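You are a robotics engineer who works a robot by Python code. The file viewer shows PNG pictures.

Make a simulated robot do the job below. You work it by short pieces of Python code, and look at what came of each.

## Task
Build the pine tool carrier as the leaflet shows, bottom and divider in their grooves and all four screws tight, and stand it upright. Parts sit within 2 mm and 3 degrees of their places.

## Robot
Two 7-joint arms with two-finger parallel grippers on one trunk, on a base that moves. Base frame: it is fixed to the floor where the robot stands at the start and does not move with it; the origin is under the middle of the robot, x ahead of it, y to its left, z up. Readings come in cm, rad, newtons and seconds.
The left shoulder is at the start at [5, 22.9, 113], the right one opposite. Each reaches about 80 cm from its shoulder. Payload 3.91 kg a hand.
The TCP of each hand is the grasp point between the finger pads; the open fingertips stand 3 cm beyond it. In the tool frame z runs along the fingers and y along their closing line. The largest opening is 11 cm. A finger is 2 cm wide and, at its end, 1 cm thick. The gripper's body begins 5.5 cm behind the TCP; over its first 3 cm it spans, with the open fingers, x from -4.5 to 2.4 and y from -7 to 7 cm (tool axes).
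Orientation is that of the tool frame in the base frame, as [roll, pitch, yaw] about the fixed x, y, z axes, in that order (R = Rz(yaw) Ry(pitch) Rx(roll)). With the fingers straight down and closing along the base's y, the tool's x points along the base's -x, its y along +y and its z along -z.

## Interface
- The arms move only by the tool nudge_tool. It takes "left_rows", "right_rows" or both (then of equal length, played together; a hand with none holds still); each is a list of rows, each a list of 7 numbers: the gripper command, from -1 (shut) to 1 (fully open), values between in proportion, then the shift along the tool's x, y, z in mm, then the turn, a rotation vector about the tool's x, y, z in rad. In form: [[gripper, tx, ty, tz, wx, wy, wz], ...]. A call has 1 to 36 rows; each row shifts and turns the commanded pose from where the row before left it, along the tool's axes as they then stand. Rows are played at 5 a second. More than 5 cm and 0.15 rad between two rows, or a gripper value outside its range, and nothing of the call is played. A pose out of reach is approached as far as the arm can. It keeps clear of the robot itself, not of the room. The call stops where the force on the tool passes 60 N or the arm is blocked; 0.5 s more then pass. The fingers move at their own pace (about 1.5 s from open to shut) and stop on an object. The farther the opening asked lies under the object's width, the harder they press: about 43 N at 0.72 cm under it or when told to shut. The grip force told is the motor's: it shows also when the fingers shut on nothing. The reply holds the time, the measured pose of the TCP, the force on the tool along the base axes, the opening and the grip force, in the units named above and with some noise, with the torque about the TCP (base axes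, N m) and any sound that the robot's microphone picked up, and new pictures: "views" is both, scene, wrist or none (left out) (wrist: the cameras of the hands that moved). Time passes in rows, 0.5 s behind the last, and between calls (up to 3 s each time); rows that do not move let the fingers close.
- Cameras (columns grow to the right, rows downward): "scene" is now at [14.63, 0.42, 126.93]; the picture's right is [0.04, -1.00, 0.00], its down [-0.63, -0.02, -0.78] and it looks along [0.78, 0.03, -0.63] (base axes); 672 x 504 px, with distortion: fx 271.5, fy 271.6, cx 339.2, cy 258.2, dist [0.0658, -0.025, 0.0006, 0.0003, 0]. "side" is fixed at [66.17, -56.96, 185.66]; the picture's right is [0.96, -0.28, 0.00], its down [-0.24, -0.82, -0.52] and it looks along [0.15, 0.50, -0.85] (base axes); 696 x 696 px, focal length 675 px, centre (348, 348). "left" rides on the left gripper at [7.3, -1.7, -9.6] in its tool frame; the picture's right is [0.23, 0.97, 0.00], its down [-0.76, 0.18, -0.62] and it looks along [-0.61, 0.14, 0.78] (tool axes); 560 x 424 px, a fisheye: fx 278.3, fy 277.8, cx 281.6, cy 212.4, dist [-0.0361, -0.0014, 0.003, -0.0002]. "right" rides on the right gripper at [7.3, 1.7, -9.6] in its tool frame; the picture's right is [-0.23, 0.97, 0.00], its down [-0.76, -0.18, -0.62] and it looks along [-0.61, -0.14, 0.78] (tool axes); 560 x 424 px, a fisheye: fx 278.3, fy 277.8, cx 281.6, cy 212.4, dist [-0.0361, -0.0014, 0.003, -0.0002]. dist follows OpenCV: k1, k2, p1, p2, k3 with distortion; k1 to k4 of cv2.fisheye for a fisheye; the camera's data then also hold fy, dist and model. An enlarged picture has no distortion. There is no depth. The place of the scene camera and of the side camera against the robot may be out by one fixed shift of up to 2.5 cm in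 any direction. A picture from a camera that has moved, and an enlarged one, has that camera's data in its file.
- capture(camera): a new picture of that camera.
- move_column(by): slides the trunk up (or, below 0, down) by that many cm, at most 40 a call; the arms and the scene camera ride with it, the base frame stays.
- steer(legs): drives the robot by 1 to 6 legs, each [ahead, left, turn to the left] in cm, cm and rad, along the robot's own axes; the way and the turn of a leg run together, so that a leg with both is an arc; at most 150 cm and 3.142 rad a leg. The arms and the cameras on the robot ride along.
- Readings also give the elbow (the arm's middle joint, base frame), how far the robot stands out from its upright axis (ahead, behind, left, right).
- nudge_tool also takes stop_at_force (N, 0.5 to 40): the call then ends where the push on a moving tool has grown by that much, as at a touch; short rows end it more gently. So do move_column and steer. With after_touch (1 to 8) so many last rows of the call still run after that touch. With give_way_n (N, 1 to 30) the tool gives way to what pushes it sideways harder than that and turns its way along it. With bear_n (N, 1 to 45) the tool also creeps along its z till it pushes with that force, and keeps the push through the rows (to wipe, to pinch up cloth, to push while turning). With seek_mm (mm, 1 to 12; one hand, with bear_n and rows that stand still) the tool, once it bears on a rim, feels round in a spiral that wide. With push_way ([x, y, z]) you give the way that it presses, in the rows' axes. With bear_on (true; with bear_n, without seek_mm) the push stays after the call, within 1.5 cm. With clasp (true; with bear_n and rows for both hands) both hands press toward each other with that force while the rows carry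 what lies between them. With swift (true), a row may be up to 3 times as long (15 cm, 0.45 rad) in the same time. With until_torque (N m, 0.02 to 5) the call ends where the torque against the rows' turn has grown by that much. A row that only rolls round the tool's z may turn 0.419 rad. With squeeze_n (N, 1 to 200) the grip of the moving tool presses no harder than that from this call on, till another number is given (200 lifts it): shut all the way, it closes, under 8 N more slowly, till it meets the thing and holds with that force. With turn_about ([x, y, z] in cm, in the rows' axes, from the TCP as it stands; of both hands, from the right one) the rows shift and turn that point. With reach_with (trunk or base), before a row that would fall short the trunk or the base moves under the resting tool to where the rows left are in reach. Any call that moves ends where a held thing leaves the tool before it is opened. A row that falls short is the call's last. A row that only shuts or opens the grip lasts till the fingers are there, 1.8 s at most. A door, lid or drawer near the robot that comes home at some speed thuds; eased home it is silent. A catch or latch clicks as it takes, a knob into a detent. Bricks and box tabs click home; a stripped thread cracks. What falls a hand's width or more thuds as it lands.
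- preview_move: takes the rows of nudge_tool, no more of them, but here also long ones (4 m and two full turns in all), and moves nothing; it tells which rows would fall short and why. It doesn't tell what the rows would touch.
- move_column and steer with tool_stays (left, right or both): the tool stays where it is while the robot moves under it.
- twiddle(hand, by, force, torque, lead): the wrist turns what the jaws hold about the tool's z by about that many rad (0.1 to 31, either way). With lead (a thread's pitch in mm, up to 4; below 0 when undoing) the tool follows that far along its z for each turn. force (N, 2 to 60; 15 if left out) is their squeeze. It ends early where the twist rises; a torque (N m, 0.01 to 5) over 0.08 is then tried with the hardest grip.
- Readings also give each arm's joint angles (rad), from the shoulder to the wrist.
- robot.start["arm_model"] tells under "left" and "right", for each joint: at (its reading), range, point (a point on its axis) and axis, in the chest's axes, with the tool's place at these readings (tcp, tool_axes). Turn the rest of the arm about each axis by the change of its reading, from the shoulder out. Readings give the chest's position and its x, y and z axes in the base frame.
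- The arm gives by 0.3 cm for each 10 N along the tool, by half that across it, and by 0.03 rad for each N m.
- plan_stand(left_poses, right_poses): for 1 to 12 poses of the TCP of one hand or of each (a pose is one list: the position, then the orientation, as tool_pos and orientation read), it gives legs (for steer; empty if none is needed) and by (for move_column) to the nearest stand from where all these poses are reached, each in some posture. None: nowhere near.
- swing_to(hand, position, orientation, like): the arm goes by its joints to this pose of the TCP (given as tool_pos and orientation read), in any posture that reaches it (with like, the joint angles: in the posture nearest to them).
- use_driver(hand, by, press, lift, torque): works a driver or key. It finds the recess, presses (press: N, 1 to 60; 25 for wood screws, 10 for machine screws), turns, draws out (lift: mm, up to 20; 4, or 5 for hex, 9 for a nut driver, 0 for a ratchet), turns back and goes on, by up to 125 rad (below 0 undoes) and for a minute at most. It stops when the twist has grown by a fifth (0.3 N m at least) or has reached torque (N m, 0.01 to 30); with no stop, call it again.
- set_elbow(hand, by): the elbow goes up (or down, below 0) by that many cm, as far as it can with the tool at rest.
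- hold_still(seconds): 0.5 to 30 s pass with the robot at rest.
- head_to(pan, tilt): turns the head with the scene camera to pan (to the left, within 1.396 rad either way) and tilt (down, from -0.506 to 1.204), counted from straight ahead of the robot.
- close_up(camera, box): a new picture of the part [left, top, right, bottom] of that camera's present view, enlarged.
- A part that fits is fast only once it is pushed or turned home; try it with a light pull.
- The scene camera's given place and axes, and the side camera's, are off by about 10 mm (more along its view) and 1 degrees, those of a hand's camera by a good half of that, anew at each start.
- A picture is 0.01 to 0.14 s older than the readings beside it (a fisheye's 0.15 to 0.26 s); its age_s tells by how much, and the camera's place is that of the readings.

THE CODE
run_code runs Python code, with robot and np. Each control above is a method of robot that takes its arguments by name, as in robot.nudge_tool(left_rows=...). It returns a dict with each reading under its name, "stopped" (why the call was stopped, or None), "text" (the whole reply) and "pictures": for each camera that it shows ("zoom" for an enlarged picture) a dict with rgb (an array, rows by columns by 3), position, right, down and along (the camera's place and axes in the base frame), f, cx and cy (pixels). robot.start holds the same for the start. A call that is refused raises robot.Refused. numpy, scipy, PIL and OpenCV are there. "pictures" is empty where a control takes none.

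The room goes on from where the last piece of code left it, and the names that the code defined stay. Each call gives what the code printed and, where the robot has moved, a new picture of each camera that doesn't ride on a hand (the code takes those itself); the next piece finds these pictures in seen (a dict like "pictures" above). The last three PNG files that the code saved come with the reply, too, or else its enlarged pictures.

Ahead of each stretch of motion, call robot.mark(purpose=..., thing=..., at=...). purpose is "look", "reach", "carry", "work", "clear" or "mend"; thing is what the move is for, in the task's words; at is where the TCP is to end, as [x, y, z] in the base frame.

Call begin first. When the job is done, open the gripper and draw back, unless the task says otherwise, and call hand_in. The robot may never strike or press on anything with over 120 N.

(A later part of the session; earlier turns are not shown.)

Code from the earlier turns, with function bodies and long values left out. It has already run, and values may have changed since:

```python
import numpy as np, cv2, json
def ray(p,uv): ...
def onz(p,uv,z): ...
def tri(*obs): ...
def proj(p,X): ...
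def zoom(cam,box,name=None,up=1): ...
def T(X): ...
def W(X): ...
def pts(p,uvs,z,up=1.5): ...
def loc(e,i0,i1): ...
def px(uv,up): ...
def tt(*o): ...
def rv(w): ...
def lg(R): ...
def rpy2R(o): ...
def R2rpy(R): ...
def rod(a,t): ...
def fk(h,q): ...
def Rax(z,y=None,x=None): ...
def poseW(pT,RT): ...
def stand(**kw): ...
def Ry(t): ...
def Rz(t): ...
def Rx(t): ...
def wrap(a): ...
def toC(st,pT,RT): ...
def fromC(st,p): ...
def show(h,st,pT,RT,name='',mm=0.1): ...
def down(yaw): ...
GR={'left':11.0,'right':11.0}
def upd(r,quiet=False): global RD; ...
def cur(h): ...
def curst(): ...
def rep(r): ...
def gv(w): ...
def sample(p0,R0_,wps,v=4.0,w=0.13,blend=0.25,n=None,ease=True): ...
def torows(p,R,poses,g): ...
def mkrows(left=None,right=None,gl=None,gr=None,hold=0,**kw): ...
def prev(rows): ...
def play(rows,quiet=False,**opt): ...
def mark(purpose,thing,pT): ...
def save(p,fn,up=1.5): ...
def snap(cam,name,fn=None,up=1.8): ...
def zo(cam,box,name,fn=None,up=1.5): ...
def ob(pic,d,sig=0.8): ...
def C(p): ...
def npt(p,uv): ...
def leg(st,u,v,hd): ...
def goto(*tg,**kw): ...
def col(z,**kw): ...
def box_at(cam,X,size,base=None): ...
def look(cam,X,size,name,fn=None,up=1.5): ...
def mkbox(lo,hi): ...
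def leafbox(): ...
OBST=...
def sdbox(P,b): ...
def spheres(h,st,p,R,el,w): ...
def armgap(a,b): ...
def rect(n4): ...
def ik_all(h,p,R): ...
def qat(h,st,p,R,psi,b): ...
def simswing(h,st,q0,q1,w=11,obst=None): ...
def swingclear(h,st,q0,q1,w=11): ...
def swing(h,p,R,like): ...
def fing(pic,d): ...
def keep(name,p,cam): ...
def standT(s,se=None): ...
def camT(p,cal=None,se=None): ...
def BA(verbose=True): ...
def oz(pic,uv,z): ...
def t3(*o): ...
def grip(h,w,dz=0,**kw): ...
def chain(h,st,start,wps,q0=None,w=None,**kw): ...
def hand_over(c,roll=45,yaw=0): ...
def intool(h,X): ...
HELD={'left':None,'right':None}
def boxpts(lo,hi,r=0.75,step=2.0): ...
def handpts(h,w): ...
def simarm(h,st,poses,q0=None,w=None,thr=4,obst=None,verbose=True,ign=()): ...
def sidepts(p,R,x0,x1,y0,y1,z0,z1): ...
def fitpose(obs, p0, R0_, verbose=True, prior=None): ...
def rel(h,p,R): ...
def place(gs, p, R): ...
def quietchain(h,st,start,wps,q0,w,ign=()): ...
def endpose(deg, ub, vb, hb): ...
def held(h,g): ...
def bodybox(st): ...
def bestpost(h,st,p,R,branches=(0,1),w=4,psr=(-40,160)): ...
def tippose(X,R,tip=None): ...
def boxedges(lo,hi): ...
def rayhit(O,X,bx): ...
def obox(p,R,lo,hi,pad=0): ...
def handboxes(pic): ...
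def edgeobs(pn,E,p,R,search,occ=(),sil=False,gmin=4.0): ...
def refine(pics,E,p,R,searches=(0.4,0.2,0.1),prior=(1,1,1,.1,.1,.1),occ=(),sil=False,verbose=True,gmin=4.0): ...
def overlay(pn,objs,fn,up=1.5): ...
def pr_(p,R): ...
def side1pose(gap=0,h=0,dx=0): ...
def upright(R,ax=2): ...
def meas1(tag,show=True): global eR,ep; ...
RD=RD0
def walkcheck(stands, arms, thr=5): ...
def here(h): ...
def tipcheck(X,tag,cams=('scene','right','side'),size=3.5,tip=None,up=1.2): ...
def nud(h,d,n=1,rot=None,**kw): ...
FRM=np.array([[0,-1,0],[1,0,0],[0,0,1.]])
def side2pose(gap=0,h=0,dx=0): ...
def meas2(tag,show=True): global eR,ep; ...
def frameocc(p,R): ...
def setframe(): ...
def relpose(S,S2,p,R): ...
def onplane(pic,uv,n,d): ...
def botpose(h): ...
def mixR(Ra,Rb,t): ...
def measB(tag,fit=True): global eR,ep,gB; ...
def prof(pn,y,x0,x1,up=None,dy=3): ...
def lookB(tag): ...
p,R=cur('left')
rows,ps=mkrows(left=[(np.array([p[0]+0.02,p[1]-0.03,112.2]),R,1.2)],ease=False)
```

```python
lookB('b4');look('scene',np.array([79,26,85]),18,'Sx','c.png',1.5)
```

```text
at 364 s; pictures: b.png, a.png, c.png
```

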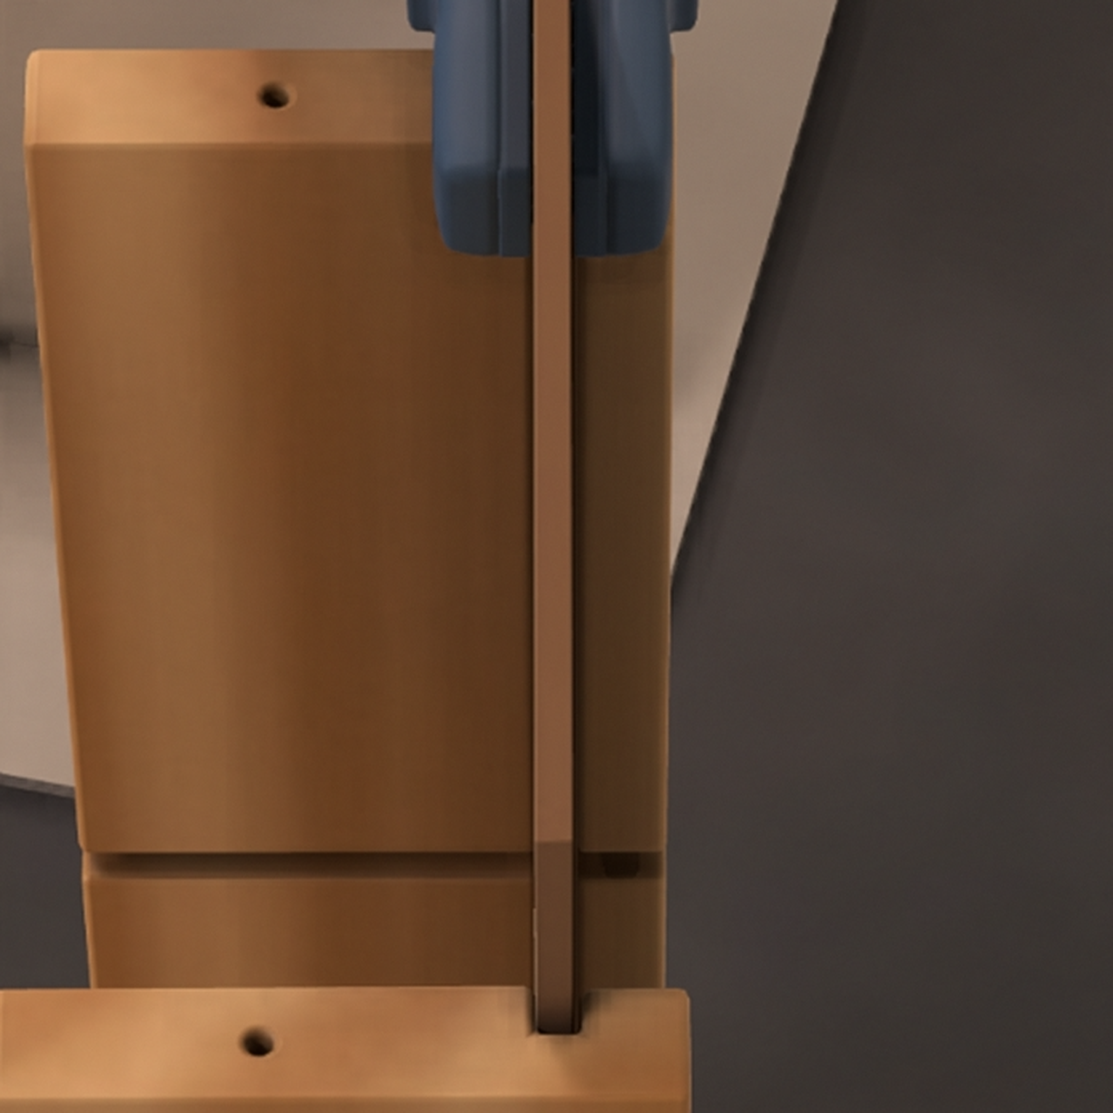

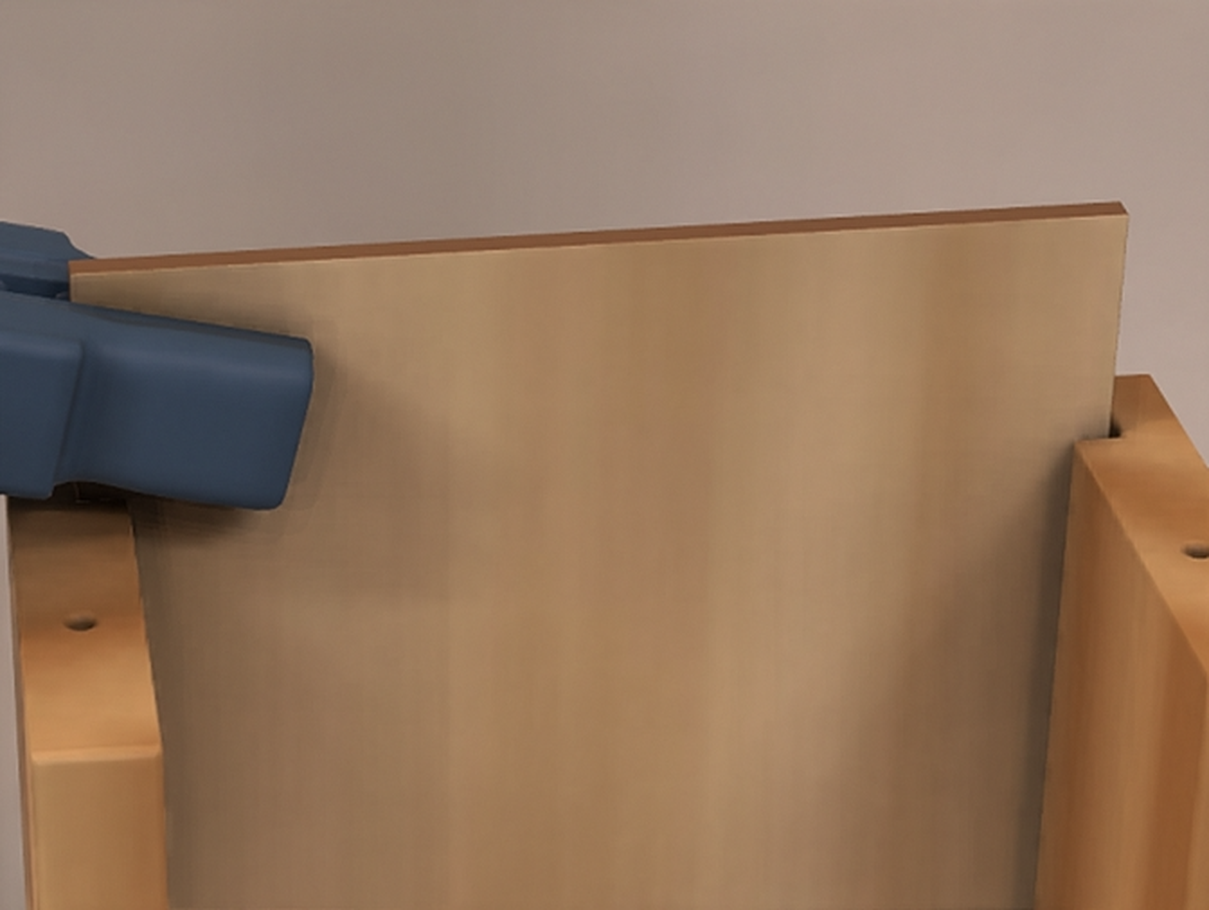

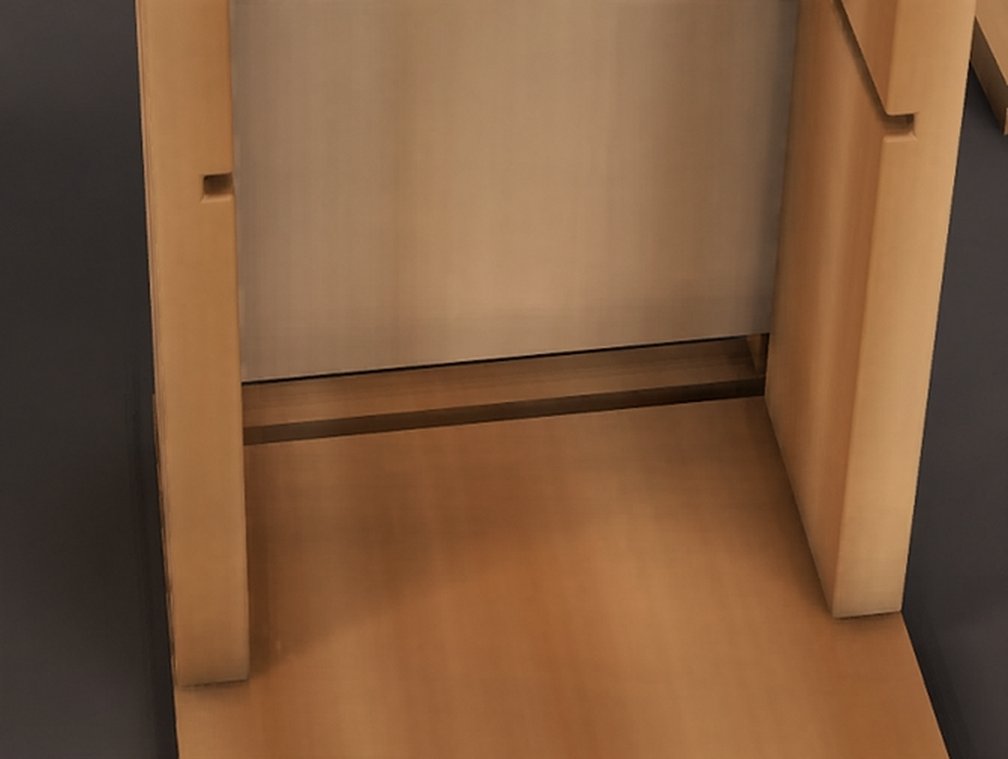

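```python
p,R=cur('left');t=R.T@np.array([0,-0.05,-0.25])*10
r=robot.nudge_tool(left_rows=[[-1,*map(float,t),0,0,0],[gv(1.0),0,0,0,0,0,0],[gv(1.0),0,0,0,0,0,0],[gv(1.0),0,0,0,0,0,0]]);GR['left']=1.0;upd(r);HELD['left']=None
```

```text
t 365.3 stopped: None | stand [ 18.6  36.  -14.8 120.6]
 L p[ 79.41  32.78 111.87] z[-0.006, -0.972, -0.234] x[-0.0, -0.234, 0.972] w1.06 g0.1 F[-0.4  0.3 -0.1] M[-0.02  0.02  0.02]
    q[ 1.46  0.81 -1.52  1.32 -0.35  0.81 -1.41] el[ 57.  71. 118.]
 R p[ 47.57  -1.29 112.08] z[0.267, 0.964, -0.004] x[0.964, -0.267, -0.004] w4.17 g42.9 F[-0.13  0.8  -3.5 ] M[-0.06  0.01  0.01]
    q[ 0.91  1.49 -1.13  1.78 -0.04  1.28 -0.21] el[ 13. -19. 119.]
  > left joints allow a turn about the tool's z of: [1.92, -5.061]
at 365 s; pictures: scene, side
```

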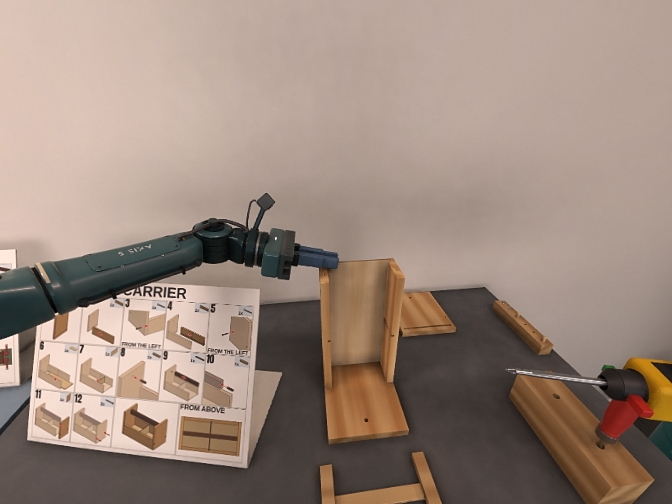

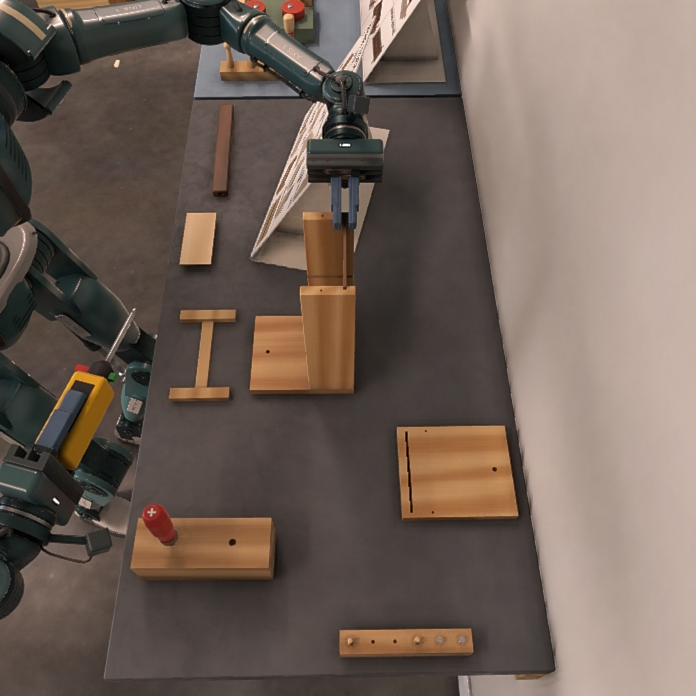

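```python
lookB('b5');look('scene',np.array([79,26,85]),18,'Sx','c.png',1.5)
```

```text
at 365 s; pictures: b.png, a.png, c.png
```

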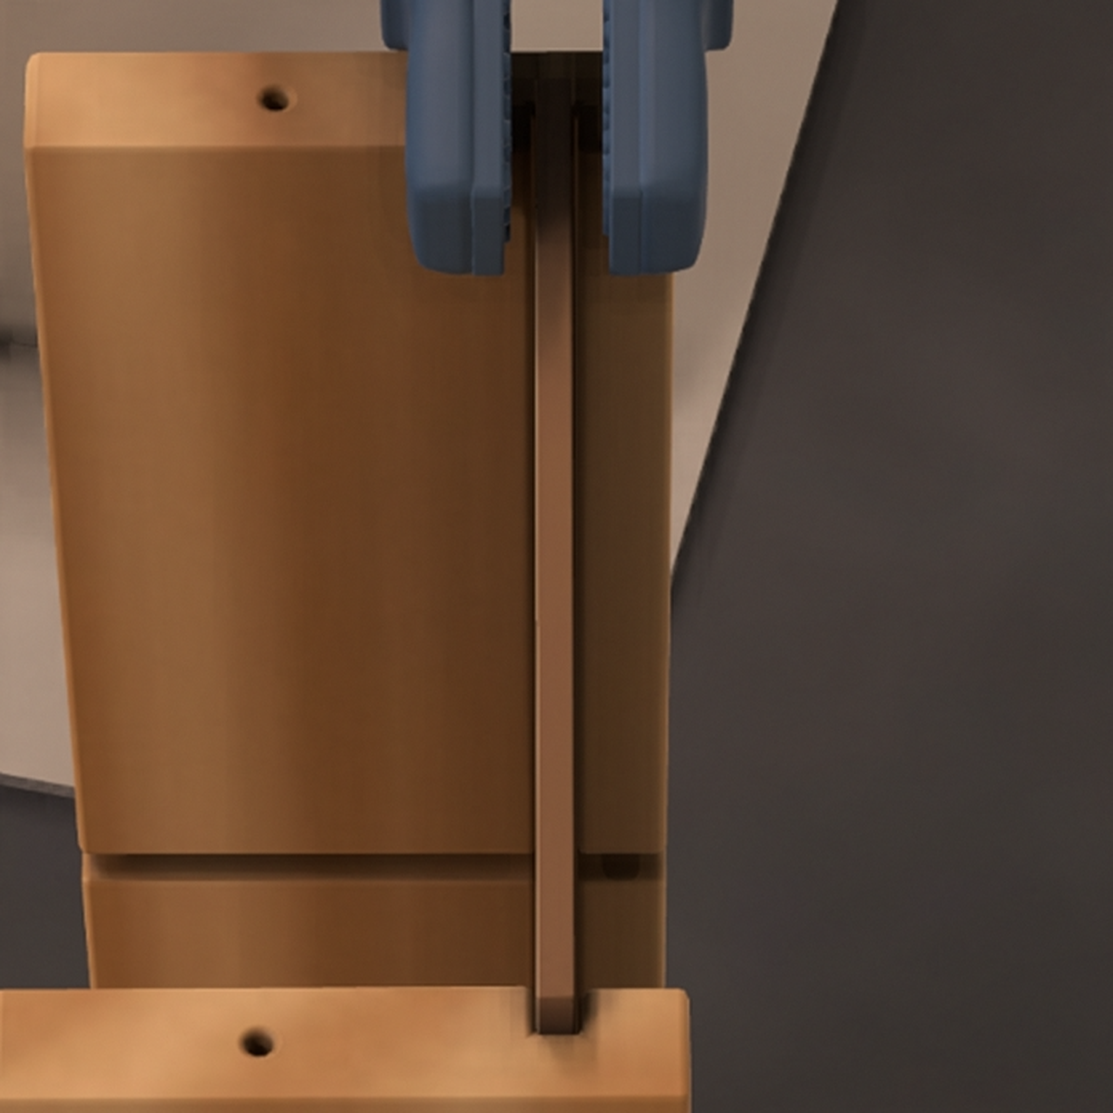

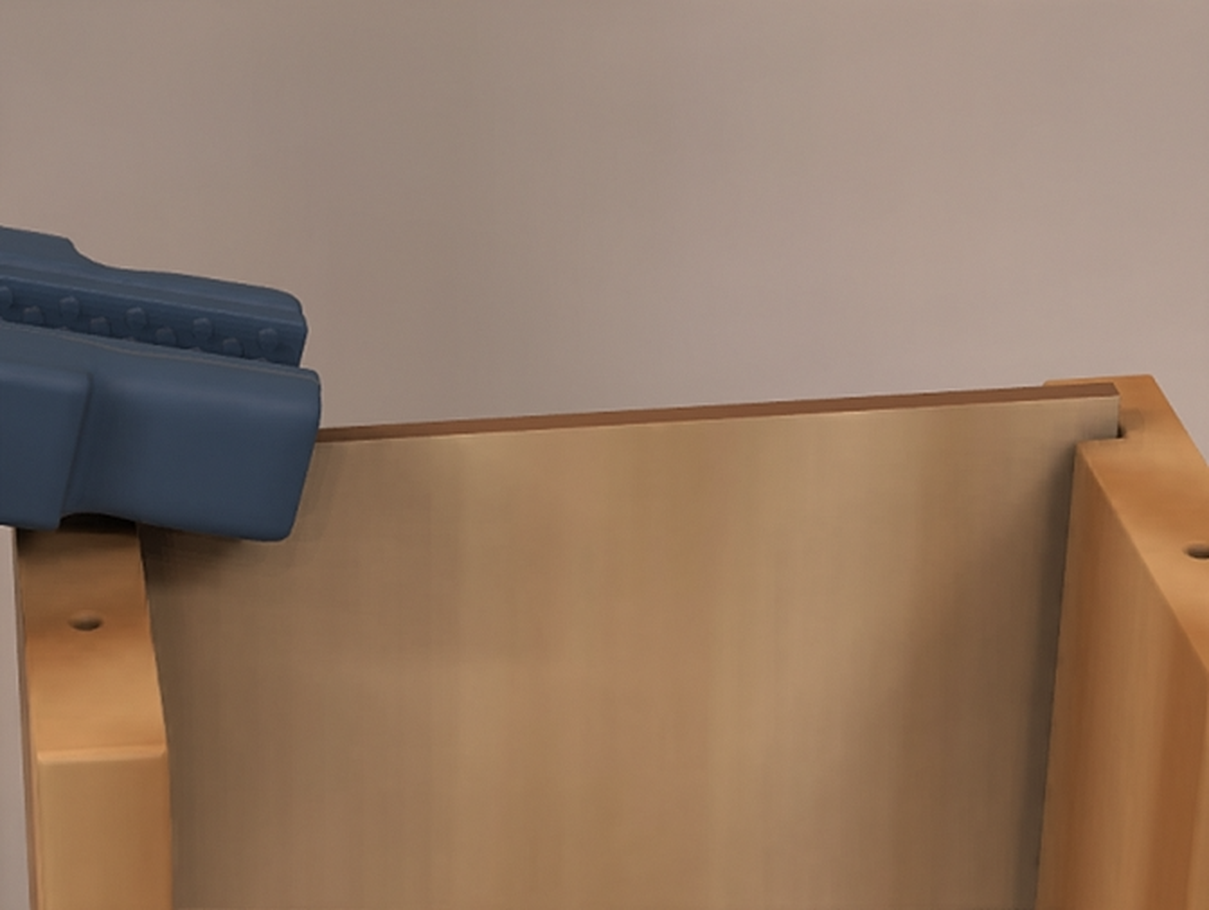

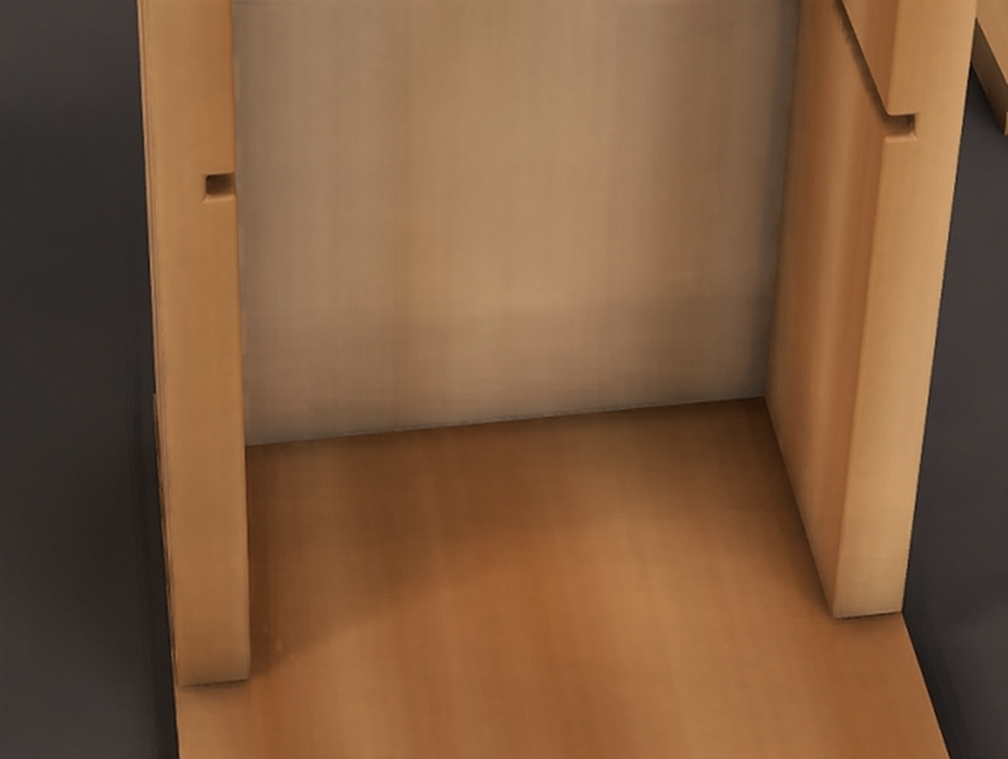

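```python
ep=np.array([80.62,26.02,82.0]);eR=Rz(-0.003)@FRM;setframe();OBST['bot']=obox(ep,eR,[-6.5,1.2,0.9],[6.5,1.6,29.0])
Rdv=Ry(np.radians(10))@Rax([1,0,0],x=[0,1,0]);pdv=np.array([46,52,84.5]);pdi=np.array([71,26,97.])
for xs in(1,-1):
  Ra=Ry(np.radians(10))@Rax([1,0,0],x=[0,xs,0]);Rb=Rax([1,0,0],x=[0,xs,0])
  for br in(0,1):
    res=[]
    for hd in(-45,-30,-15,0,15):
        for u in(-10,-5,0,5,10):
            for v in(8,15,22,30,38):
                S=(u,v,hd,120.6)
                b=[bestpost('left',S,p_,R_,branches=(br,)) for p_,R_ in((pdv,Ra),(pdv-[5,0,0],Ra),(pdi,Rb))]
                if all(b): res.append((min(x[0] for x in b),u,v,hd,[x[1] for x in b],np.round(b[0][3],1).tolist(),np.round(b[2][3],1).tolist()))
    print('cam',xs,'branch',br);[print('  ',r_) for r_ in sorted(res,reverse=True)[:4]]
```

```text
cam 1 branch 0
   (0.88, -10, 8, -15, [110, 110, 90], [0.5, 1.4, -1.5, 1.5, -1.2, -0.9, 1.3], [1.1, 0.6, -1.6, 0.9, -0.7, -0.7, 0.7])
   (0.82, -5, 8, -15, [110, 120, 80], [-0.1, 1.4, -1.0, 1.6, -1.2, -1.0, 1.2], [0.9, 0.8, -1.3, 1.2, -0.7, -0.8, 0.5])
   (0.79, 0, 8, 0, [100, 90, 90], [0.4, 1.3, -1.3, 1.6, -1.3, -0.8, 1.1], [1.1, 0.5, -1.6, 1.2, -0.7, -0.8, 0.5])
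   (0.78, -10, 15, -15, [100, 100, 90], [0.3, 1.3, -1.2, 1.6, -1.1, -0.9, 1.0], [1.1, 0.5, -1.6, 0.8, -0.6, -0.8, 0.6])
cam 1 branch 1
   (0.47, -5, 8, 0, [40, 100, 90], [-0.1, 0.7, -0.0, 1.5, 0.3, 0.1, -1.2], [1.1, 0.3, -1.6, 0.8, 2.4, 0.7, -2.5])
   (0.46, -10, 8, -15, [100, 110, 80], [-0.0, 1.3, -0.9, 1.5, 1.9, 0.8, -1.9], [1.0, 0.6, -1.4, 0.9, 2.4, 0.6, -2.5])
   (0.44, -5, 8, -15, [110, 120, 10], [-0.1, 1.4, -1.0, 1.6, 1.9, 1.0, -1.9], [0.5, 0.2, -0.0, 1.2, 2.4, 0.3, 2.6])
   (0.43, 0, 8, 15, [50, 40, 90], [0.1, 0.7, -0.5, 1.5, 1.0, 0.1, -1.8], [1.1, 0.0, -1.6, 0.7, 2.3, 0.6, -2.5])
cam -1 branch 0
   (0.65, -10, 8, -15, [110, 110, 100], [0.5, 1.4, -1.5, 1.5, -1.2, -0.9, -1.9], [1.2, 0.6, -1.8, 0.9, -0.6, -0.7, -2.3])
   (0.63, -5, 8, 0, [100, 100, 110], [0.7, 1.2, -1.5, 1.5, -1.2, -0.7, -2.0], [1.3, 0.3, -1.9, 0.8, -0.6, -0.7, -2.3])
   (0.6, -10, 15, -15, [100, 100, 110], [0.3, 1.3, -1.2, 1.6, -1.1, -0.9, -2.2], [1.3, 0.5, -2.0, 0.8, -0.4, -0.8, -2.4])
   (0.57, 0, 8, 0, [100, 90, 110], [0.4, 1.3, -1.3, 1.6, -1.3, -0.8, -2.1], [1.3, 0.5, -2.0, 1.2, -0.5, -0.9, -2.4])
cam -1 branch 1
   (0.8, -10, 8, -15, [100, 110, 40], [-0.0, 1.3, -0.9, 1.5, 1.9, 0.8, 1.2], [0.8, 0.5, -0.6, 0.9, 2.1, 0.4, 0.2])
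   (0.73, -10, 15, -15, [80, 100, 40], [-0.2, 1.1, -0.5, 1.6, 2.0, 0.7, 0.8], [0.8, 0.3, -0.6, 0.8, 2.1, 0.5, 0.2])
   (0.67, -5, 8, 0, [60, 100, 60], [-0.1, 0.9, -0.3, 1.5, 1.5, 0.3, 1.0], [0.9, 0.3, -1.0, 0.8, 2.1, 0.5, 0.4])
   (0.66, -5, 15, -15, [100, 110, 30], [-0.1, 1.3, -0.9, 1.7, 2.0, 1.0, 1.0], [0.6, 0.3, -0.4, 1.2, 2.2, 0.5, -0.1])
at 365 s; pictures: none, as the robot has not moved
```

```python
st=curst();pl,Rl=cur('left');S11=(-4,12,-10,st[3])
up_=(pl+[-1,0.5,5],Rl)
o,e,q0=chain('left',st,(pl,Rl),[up_])
walkcheck([st,S11],{'left':(st,*up_,o[-1][1],1),'right':here('right')})
Rdv=Ry(np.radians(10))@Rax([1,0,0],x=[0,1,0])
pre=(np.array([38.5,51.9,86.0]),Rdv)
for psi in(80,90,100):
    q1=qat('left',S11,*pre,psi,0);print(psi,q1,swingclear('left',S11,q0,q1,w=2))
    o,e,q=chain('left',S11,pre,[(pdv,Rdv),(pdv+[-2,-3,6],Rdv),(pdi+[-8,2,0],Rax([1,0,0],x=[0,1,0])),(pdi,Rax([1,0,0],x=[0,1,0]))],q0=q1,w=1,ign=[('div','finger'),('table','finger')])
```

```text
left n 3 end q [ 1.55  0.83 -1.51  1.38 -0.39  0.81 -1.28] el [ 56.  72. 120.] psi 83 min margin 1.05 maxstep 0.07 {('leaf', 'body'): (3.0, 0), ('leaf', 'wrist'): (3.3, 0), ('side2', 'finger'): (1.3, 0), ('bot', 'finger'): (0.7, 0)}
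walk {('left', 'side2'): (3.5, 'body', 4), ('left', 'bot'): (4.1, 'body', 3), 'hip umax': (36.8, 0)}
80 [-0.86  1.04  0.01  1.88 -1.44 -0.67  0.9 ] (np.float64(-1.2052910082187238), np.float64(83.47284010919373), np.float64(62.618683459623284))
left n 16 end q [ 0.63  0.33 -0.54  1.16 -0.95 -0.5  -0.07] el [25. 39. 98.] psi 36 min margin 0.33 maxstep 0.18 {}
90 [-0.84  1.18 -0.12  1.88 -1.37 -0.81  0.93] (np.float64(-1.6792615408485019), np.float64(83.09906632099396), np.float64(62.69765169340179))
left n 16 end q [ 0.65  0.36 -0.59  1.16 -0.93 -0.52 -0.04] el [25. 40. 98.] psi 39 min margin 0.35 maxstep 0.18 {}
100 [-0.75  1.32 -0.31  1.88 -1.29 -0.95  0.98] (np.float64(-1.8494251218368518), np.float64(82.94417849189665), np.float64(62.87380654261679))
left n 16 end q [ 0.65  0.36 -0.61  1.16 -0.93 -0.53 -0.03] el [26. 40. 98.] psi 40 min margin 0.45 maxstep 0.19 {}
at 365 s; pictures: none, as the robot has not moved
```

```python
for mid in([44,38,101],[42,44,97],[43,45,100]):
  for psi in(90,105):
    m=(np.array(mid,float),Rdv);q1=qat('left',S11,*m,psi,0);print(mid,psi,q1,swingclear('left',S11,q0,q1,w=2))
    o,e,q=chain('left',S11,m,[(pre[0]+[-1,0,2],Rdv),pre,(pdv,Rdv)],q0=q1,w=2,ign=[('div','finger')])
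```

```text
[44, 38, 101] 90 [ 0.37  1.44 -1.04  2.38 -0.56 -1.15  0.3 ] (np.float64(11.818633355884067), np.float64(100.5565081949782), np.float64(35.69981063168502))
left n 10 end q [ 0.17  1.33 -1.15  1.68 -1.16 -0.92  1.03] el [ 12.  63. 112.] psi 102 min margin 0.14 maxstep 0.34 {('table', 'finger'): (-0.4, 9)}
[44, 38, 101] 105 [ 1.83  1.36 -2.6   2.38 -0.55 -1.28  0.52] (np.float64(11.818633355884067), np.float64(100.99417903580527), np.float64(35.427516605448744))
left n 10 end q [ 1.2   1.27 -2.4   1.68 -1.   -1.16  1.18] el [ 19.  61. 115.] psi 123 min margin -0.05 maxstep 0.26 {('table', 'finger'): (-0.4, 9)}
[42, 44, 97] 90 [-0.9   1.39  0.1   2.28 -0.82 -0.95  0.48] (np.float64(6.931350290671869), np.float64(94.3204570138277), np.float64(46.79190323276247))
left n 9 end q [-0.45  1.04 -0.24  1.68 -1.37 -0.57  0.86] el [  4.  61. 105.] psi 74 min margin 0.12 maxstep 0.17 {('table', 'finger'): (-0.4, 8)}
[42, 44, 97] 105 [ 2.44  1.52  2.92  2.28 -0.81 -1.13  0.67] (np.float64(11.624274046041519), np.float64(76.86111243124003), np.float64(277.9447015083001))
left n 9 end q [ 2.92  1.9   2.5   1.68 -1.24 -0.78  0.96] el [  9.  62. 109.] psi 91 min margin -0.05 maxstep 0.32 {('table', 'finger'): (-0.4, 8)}
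[43, 45, 100] 90 [-1.29  1.4   0.58  2.31 -0.72 -0.9   0.46] (np.float64(8.454265290590158), np.float64(96.51299519849911), np.float64(47.056374028407326))
left n 9 end q [-0.46  1.01 -0.19  1.68 -1.39 -0.53  0.85] el [  4.  60. 105.] psi 71 min margin 0.07 maxstep 0.21 {('table', 'finger'): (-0.4, 8)}
[43, 45, 100] 105 [-3.11  1.45  2.28  2.31 -0.74 -1.06  0.68] (np.float64(5.789220538895074), np.float64(94.19628082347447), np.float64(73.29921006139769))
left n 9 end q [-0.46  1.01 -0.19  1.68 -1.39 -0.53  0.85] el [  4.  60. 105.] psi 71 min margin 0.05 maxstep 2.00 {('table', 'finger'): (-0.4, 8)}
at 365 s; pictures: none, as the robot has not moved
```

```python
for S11 in[(-9,11,-10,st[3]),(-9,14,-5,st[3]),(-7,10,0,st[3])]:
 for mid in([42,42,96],[41,46,94]):
  for psi in(85,95):
    m=(np.array(mid,float),Rdv);q1=qat('left',S11,*m,psi,0);print(S11[:3],mid,psi,q1,np.round(swingclear('left',S11,q0,q1,w=2),1))
    o,e,q=chain('left',S11,m,[(pre[0]+[-1,0,2],Rdv),pre,(pdv,Rdv),(pdv+[-2,-3,6],Rdv),(pdi+[-8,2,0],Rax([1,0,0],x=[0,1,0])),(pdi,Rax([1,0,0],x=[0,1,0]))],q0=q1,w=2,ign=[('div','finger'),('table','finger')])
```

```text
(-9, 11, -10) [42, 42, 96] 85 [-0.19  1.34 -0.49  2.13 -0.71 -0.89  0.4 ] [ 8.9 95.4 41.9]
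left n 20 end q [ 0.86  0.33 -0.75  0.82 -1.09 -0.45  0.29] el [ 25.  37. 102.] psi 46 min margin 0.39 maxstep 0.21 {}
(-9, 11, -10) [42, 42, 96] 95 [ 0.47  1.45 -1.24  2.13 -0.72 -1.    0.54] [ 9.5 95.6 41.8]
left n 20 end q [ 0.96  0.4  -1.08  0.82 -0.93 -0.55  0.43] el [ 26.  39. 105.] psi 64 min margin 0.39 maxstep 0.21 {}
(-9, 11, -10) [41, 46, 94] 85 [-0.57  1.31 -0.15  2.06 -0.87 -0.78  0.53] [ 6.9 92.6 47.7]
left n 19 end q [ 0.83  0.29 -0.63  0.82 -1.16 -0.4   0.24] el [ 24.  36. 101.] psi 39 min margin 0.47 maxstep 0.20 {}
(-9, 11, -10) [41, 46, 94] 95 [-0.31  1.45 -0.49  2.06 -0.87 -0.9   0.67] [ 6.8 92.5 47.9]
left n 19 end q [ 0.85  0.32 -0.73  0.82 -1.1  -0.44  0.28] el [ 24.  37. 102.] psi 45 min margin 0.47 maxstep 0.20 {}
(-9, 14, -5) [42, 42, 96] 85 [ 0.47  1.24 -1.13  2.11 -0.63 -0.97  0.29] [10.7 96.  34.5]
left n 20 end q [ 1.07  0.15 -1.2   0.54 -1.02 -0.53  0.59] el [ 26.  37. 106.] psi 69 min margin 0.41 maxstep 0.25 {}
(-9, 14, -5) [42, 42, 96] 95 [ 0.94  1.26 -1.66  2.11 -0.63 -1.06  0.44] [10.8 96.  34.7]
left n 20 end q [ 1.18  0.17 -1.62  0.54 -0.73 -0.62  0.72] el [ 27.  37. 109.] psi 93 min margin 0.41 maxstep 0.25 {}
(-9, 14, -5) [41, 46, 94] 85 [ 0.17  1.28 -0.86  2.05 -0.76 -0.85  0.41] [ 8.5 94.  39.4]
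left n 19 end q [ 1.03  0.14 -1.04  0.54 -1.14 -0.49  0.54] el [ 25.  37. 105.] psi 60 min margin 0.47 maxstep 0.25 {}
(-9, 14, -5) [41, 46, 94] 95 [ 0.7   1.34 -1.48  2.05 -0.76 -0.96  0.55] [ 8.5 94.  39.5]
left n 19 end q [ 1.12  0.17 -1.39  0.54 -0.89 -0.57  0.64] el [ 26.  37. 107.] psi 80 min margin 0.47 maxstep 0.25 {}
(-7, 10, 0) [42, 42, 96] 85 [ 0.45  1.25 -1.09  2.08 -0.67 -0.84  0.32] [10.7 96.  33.7]
left n 20 end q [ 1.03  0.16 -1.14  0.62 -1.08 -0.48  0.56] el [ 25.  36. 105.] psi 66 min margin 0.44 maxstep 0.23 {}
(-7, 10, 0) [42, 42, 96] 95 [ 0.94  1.28 -1.65  2.08 -0.68 -0.93  0.47] [10.8 96.  33.8]
left n 20 end q [ 1.16  0.19 -1.58  0.62 -0.8  -0.59  0.72] el [ 26.  37. 108.] psi 91 min margin 0.44 maxstep 0.23 {}
(-7, 10, 0) [41, 46, 94] 85 [ 0.17  1.29 -0.84  2.01 -0.82 -0.73  0.46] [ 8.4 94.  38.5]
left n 19 end q [ 1.    0.14 -1.    0.62 -1.18 -0.44  0.52] el [ 25.  36. 105.] psi 58 min margin 0.52 maxstep 0.23 {}
(-7, 10, 0) [41, 46, 94] 95 [ 0.71  1.35 -1.47  2.01 -0.83 -0.84  0.61] [ 8.4 94.  38.6]
left n 19 end q [ 1.08  0.18 -1.32  0.62 -0.97 -0.53  0.62] el [ 25.  37. 107.] psi 76 min margin 0.52 maxstep 0.23 {}
at 365 s; pictures: none, as the robot has not moved
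```

```python
S11=(-5.5,11.5,-3,st[3]);m=(np.array([41.5,46,94.]),Rdv)
mark('clear','bottom',up_[0])
rows,ps=mkrows(left=[up_+(2,)],gl=1.0);play(rows,quiet=True)
mark('reach','divider',pdv)
goto(S11[:3])
q1=qat('left',curst(),*m,95,0);print(q1,swingclear('left',curst(),np.array(RD['left_joint angles']),q1,w=2))
upd(robot.head_to(pan=0.4,tilt=0.6),quiet=True)
ED=boxedges([-2.95,-6.5,-0.4],[2.95,6.5,0]);dp=np.array([50.98,51.97,83.6]);dR=Rz(0.012)
SP=sidepts(dp,dR,-3,3,-6.5,6.5,-.4,0);look('scene',SP,3,'Sp');look('side',SP,3,'Dp')
dp,dR=refine(['Sp','Dp'],ED,dp,dR,searches=(0.3,0.15,0.08),prior=(1,1,.1,.002,.002,.1));pr_(dp,dR)
overlay('Sp',[(ED,dp,dR)],'a.png',1.6);overlay('Dp',[(ED,dp,dR)],'b.png',1.3)
```

```text
t 369.9 stopped: None | stand [ -5.8  12.2  -3.2 120.6]
 L p[ 53.32  22.14 117.05] z[0.197, -0.953, -0.232] x[0.048, -0.227, 0.973] w1.06 g0.0 F[-0.81 -0.44  0.2 ] M[-0.03  0.01 -0.02]
    q[ 1.56  0.85 -1.52  1.39 -0.38  0.81 -1.29] el[ 24.  55. 120.]
 R p[ 30.25 -18.13 112.15] z[0.061, 0.998, -0.004] x[0.998, -0.061, -0.004] w4.17 g42.7 F[-0.34 -0.62 -2.7 ] M[-0.02 -0.01  0.  ]
    q[ 0.91  1.49 -1.13  1.78 -0.04  1.28 -0.21] el[  0. -42. 119.]
[ 0.52  1.39 -1.32  2.09 -0.83 -0.93  0.58] (np.float64(8.01478007166975), np.float64(93.77867816217847), np.float64(40.51790361644981))
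edge fit n {'Sp': 194, 'Dp': 213} med|e| mm 0.32 shift [-0.05  0.11  0.11] rot [-1.51 -0.27 -0.5 ]
[50.93 52.08 83.71] [[1.0, -0.0031, -0.0045], [0.0033, 0.9996, 0.0264], [0.0045, -0.0264, 0.9996]]
at 371 s; pictures: scene, side, a.png, b.png
```

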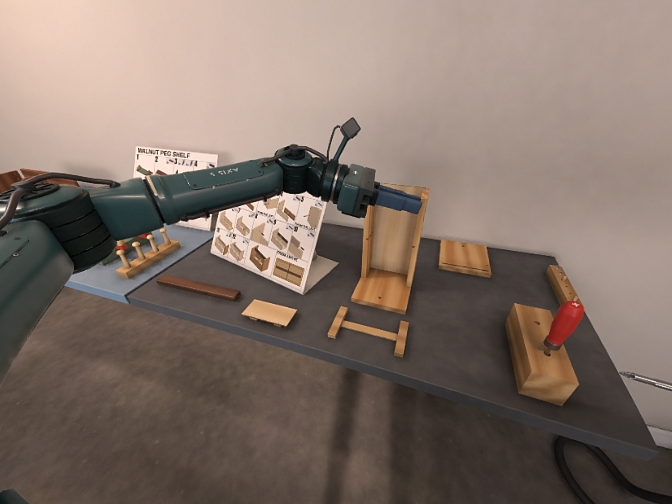

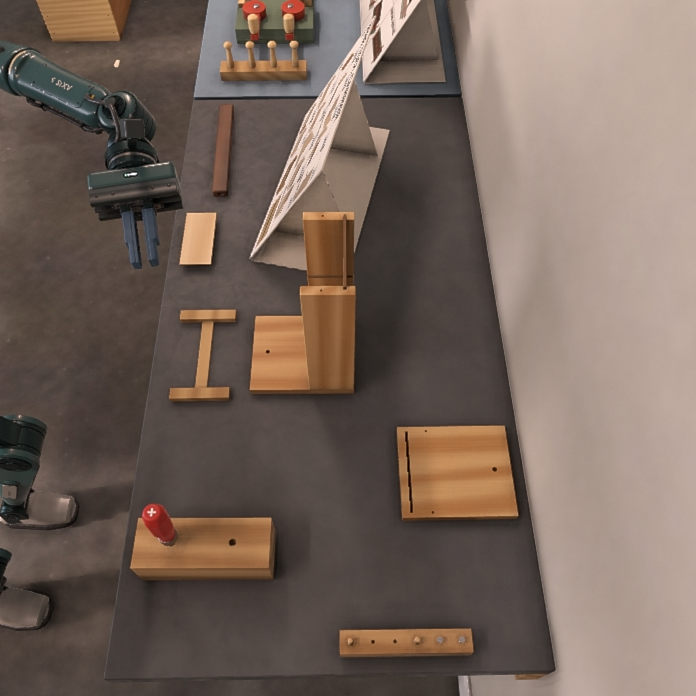

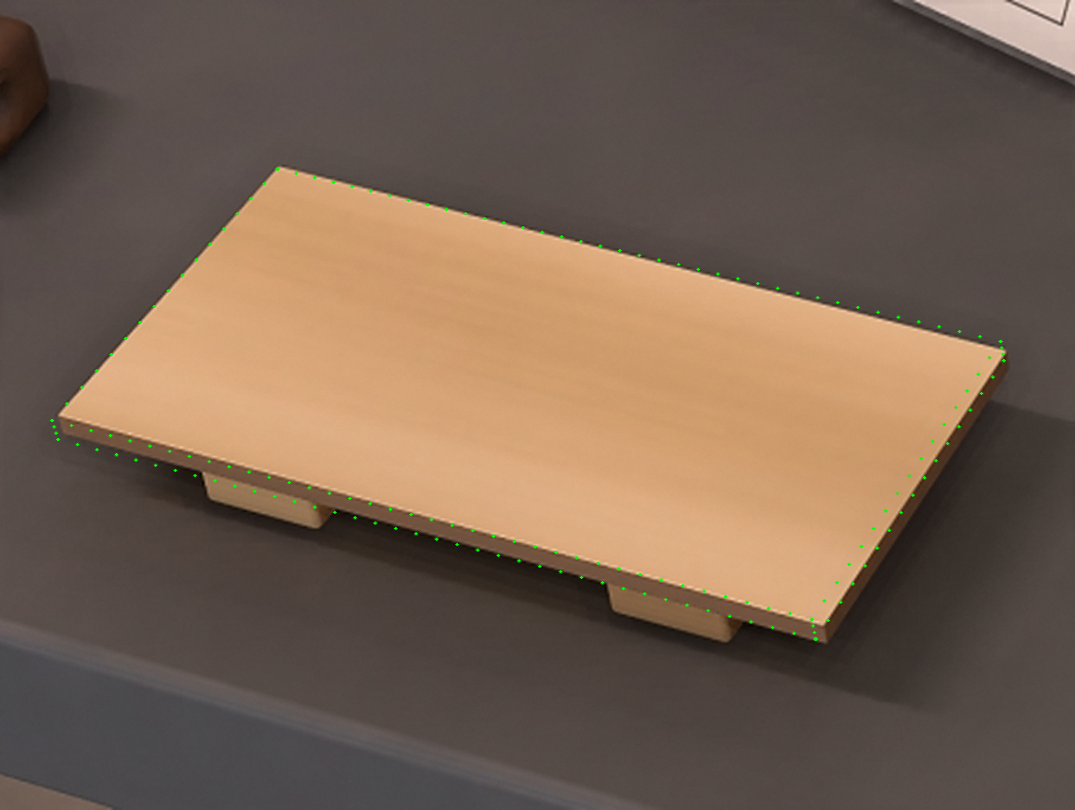

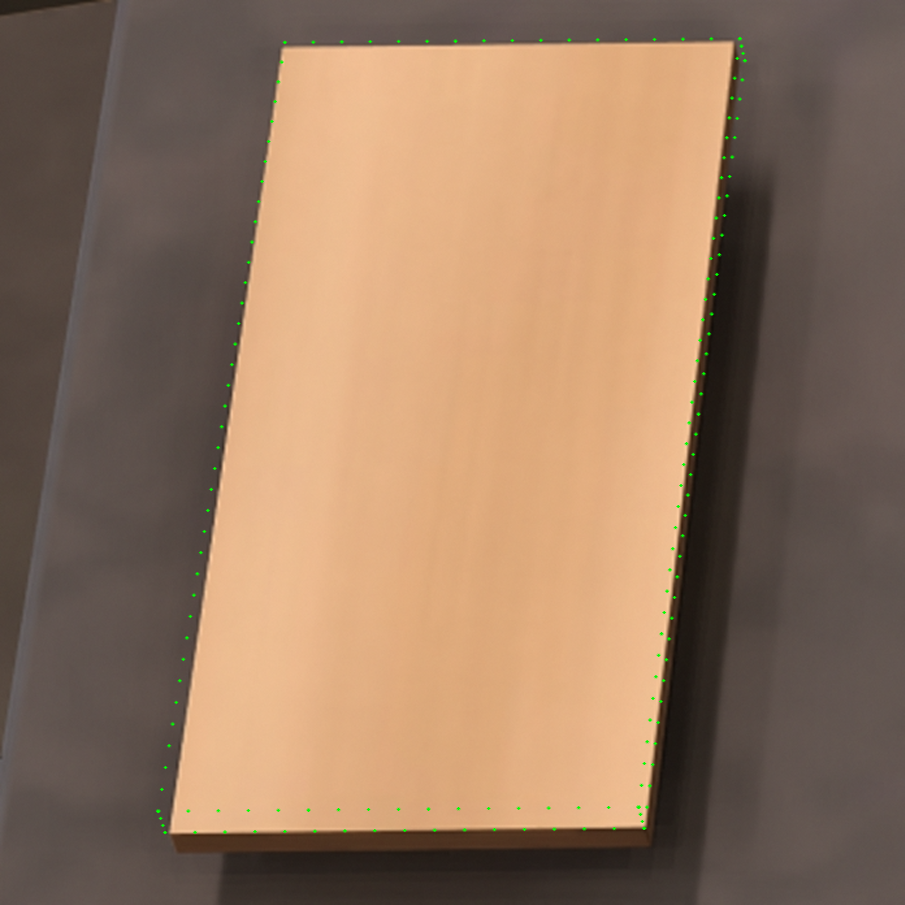

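```python
cs=np.array([oz('Dp',uv,83.6) for uv in((282,47),(734,42),(647,828),(170,833))]);print(cs,np.linalg.norm(cs-np.roll(cs,1,0),axis=1))
dp=cs.mean(0);dR=Rz(np.arctan2(cs[3,0]+cs[2,0]-cs[0,0]-cs[1,0],cs[0,1]+cs[1,1]-cs[2,1]-cs[3,1]));print(dp,dR[1,0])
ED=boxedges([-2.925,-6.5,-0.4],[2.925,6.5,0])
Rdv=dR@Ry(np.radians(10))@Rax([1,0,0],x=[0,1,0]);pre=(np.array([42.2,dp[1]-0.1,84.62]),Rdv)
swing('left',*m,q1)
rows,ps=mkrows(left=[(pre[0]+[-1.5,-0.7,2],Rdv),pre+(1.5,)],gl=2.0,hold=1)
a=simarm('left',curst(),ps['left'],w=2);play(rows)
```

```text
[[47.96 58.41 83.6 ]
 [53.81 58.47 83.6 ]
 [53.97 45.49 83.6 ]
 [48.11 45.44 83.6 ]] [12.97  5.85 12.98  5.86]
[50.96 51.95 83.6 ] 0.011879374601611833
t 373.9 stopped: None | stand [ -5.8  12.2  -3.2 120.5]
 L p[41.35 46.03 94.1 ] z[0.985, 0.002, -0.171] x[-0.001, 1.0, 0.005] w1.06 g0.0 F[ 0.22 -0.04 -0.1 ] M[-0.01  0.03 -0.02]
    q[ 0.45  1.39 -1.25  2.09 -0.83 -0.92  0.56] el[  6.  65. 114.]
 R p[ 30.25 -18.17 112.14] z[0.061, 0.998, -0.004] x[0.998, -0.061, -0.004] w4.17 g42.5 F[-0.51 -0.77 -3.4 ] M[-0.07  0.03  0.01]
    q[ 0.91  1.49 -1.13  1.78 -0.04  1.28 -0.21] el[  0. -42. 119.]
left n 8 end q [ 0.41  1.26 -1.35  1.7  -1.14 -0.88  0.93] el [  7.  63. 110.] psi 99 min margin 0.44 maxstep 0.11 {('table', 'finger'): (0.7, 6), ('div', 'finger'): (3.1, 7)}
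t 375.5 stopped: None | stand [ -5.8  12.2  -3.2 120.5]
 L p[42.49 51.76 84.35] z[0.985, 0.008, -0.171] x[-0.008, 1.0, -0.003] w2.06 g0.1 F[-0.32  0.01  1.  ] M[0. 0. 0.]
    q[ 0.36  1.24 -1.28  1.69 -1.16 -0.85  0.93] el[  7.  63. 110.]
 R p[ 30.25 -18.17 112.13] z[0.061, 0.998, -0.004] x[0.998, -0.061, -0.004] w4.17 g42.3 F[-0.18  0.26 -3.4 ] M[-0.07 -0.    0.01]
    q[ 0.91  1.49 -1.13  1.78 -0.04  1.28 -0.21] el[  0. -42. 119.]
  > left joints allow a turn about the tool's z of: [4.014, -2.094]
at 376 s; pictures: scene, side
```

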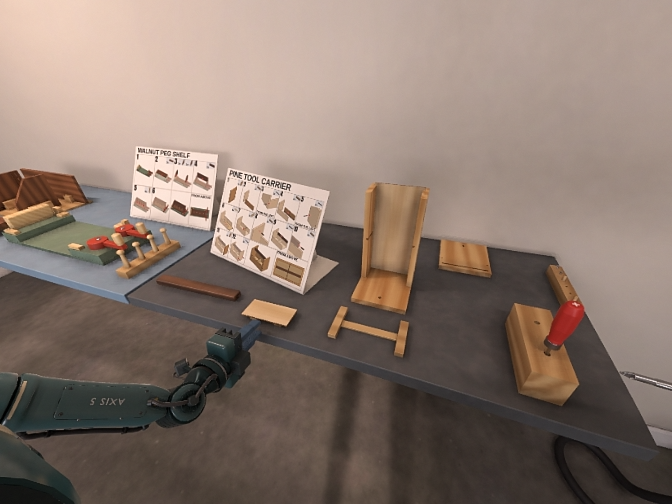

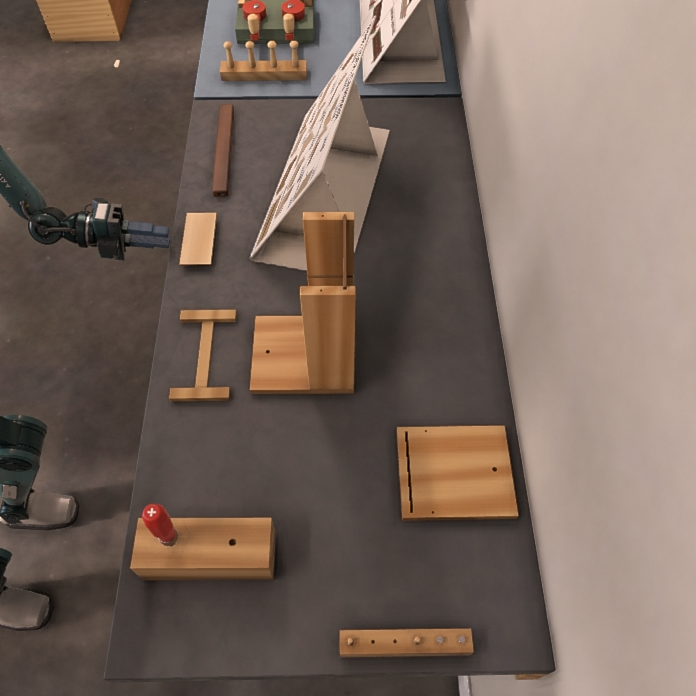

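```python
p,R=cur('left')
look('left',np.array([46.5,53.2,82.9]),5,'Lc','a.png',1.9);look('scene',np.array([46,52,83.]),8,'Sc','b.png',1.6);look('side',np.array([46,50,83.]),10,'Dc','c.png',1.4)
w=RD['left_width']
for n,up in(('Lc',1.9),('Sc',1.6),('Dc',1.4)):
    print(n,np.round((proj(C(n),[p+R@np.array(x) for x in([1,-w/2,3],[1,w/2,3],[-1,-w/2,3],[1,-w/2-1,3])]+[dp+dR@np.array([-2.925,y,z]) for y in(1,3) for z in(0,-.4)]+[[45.25,53,82]])+.5)*up-.5).tolist())
```

```text
Lc [[454.0, 732.0], [871.0, 819.0], [381.0, 1079.0], [246.0, 688.0], [706.0, 547.0], [636.0, 526.0], [800.0, 182.0], [724.0, 160.0], [297.0, 642.0]]
Sc [[426.0, 458.0], [409.0, 286.0], [602.0, 508.0], [434.0, 539.0], [559.0, 202.0], [566.0, 230.0], [389.0, 155.0], [396.0, 183.0], [421.0, 510.0]]
Dc [[457.0, 280.0], [448.0, 143.0], [433.0, 433.0], [462.0, 345.0], [719.0, 217.0], [727.0, 243.0], [740.0, 65.0], [748.0, 92.0], [477.0, 317.0]]
at 376 s; pictures: a.png, b.png, c.png
```

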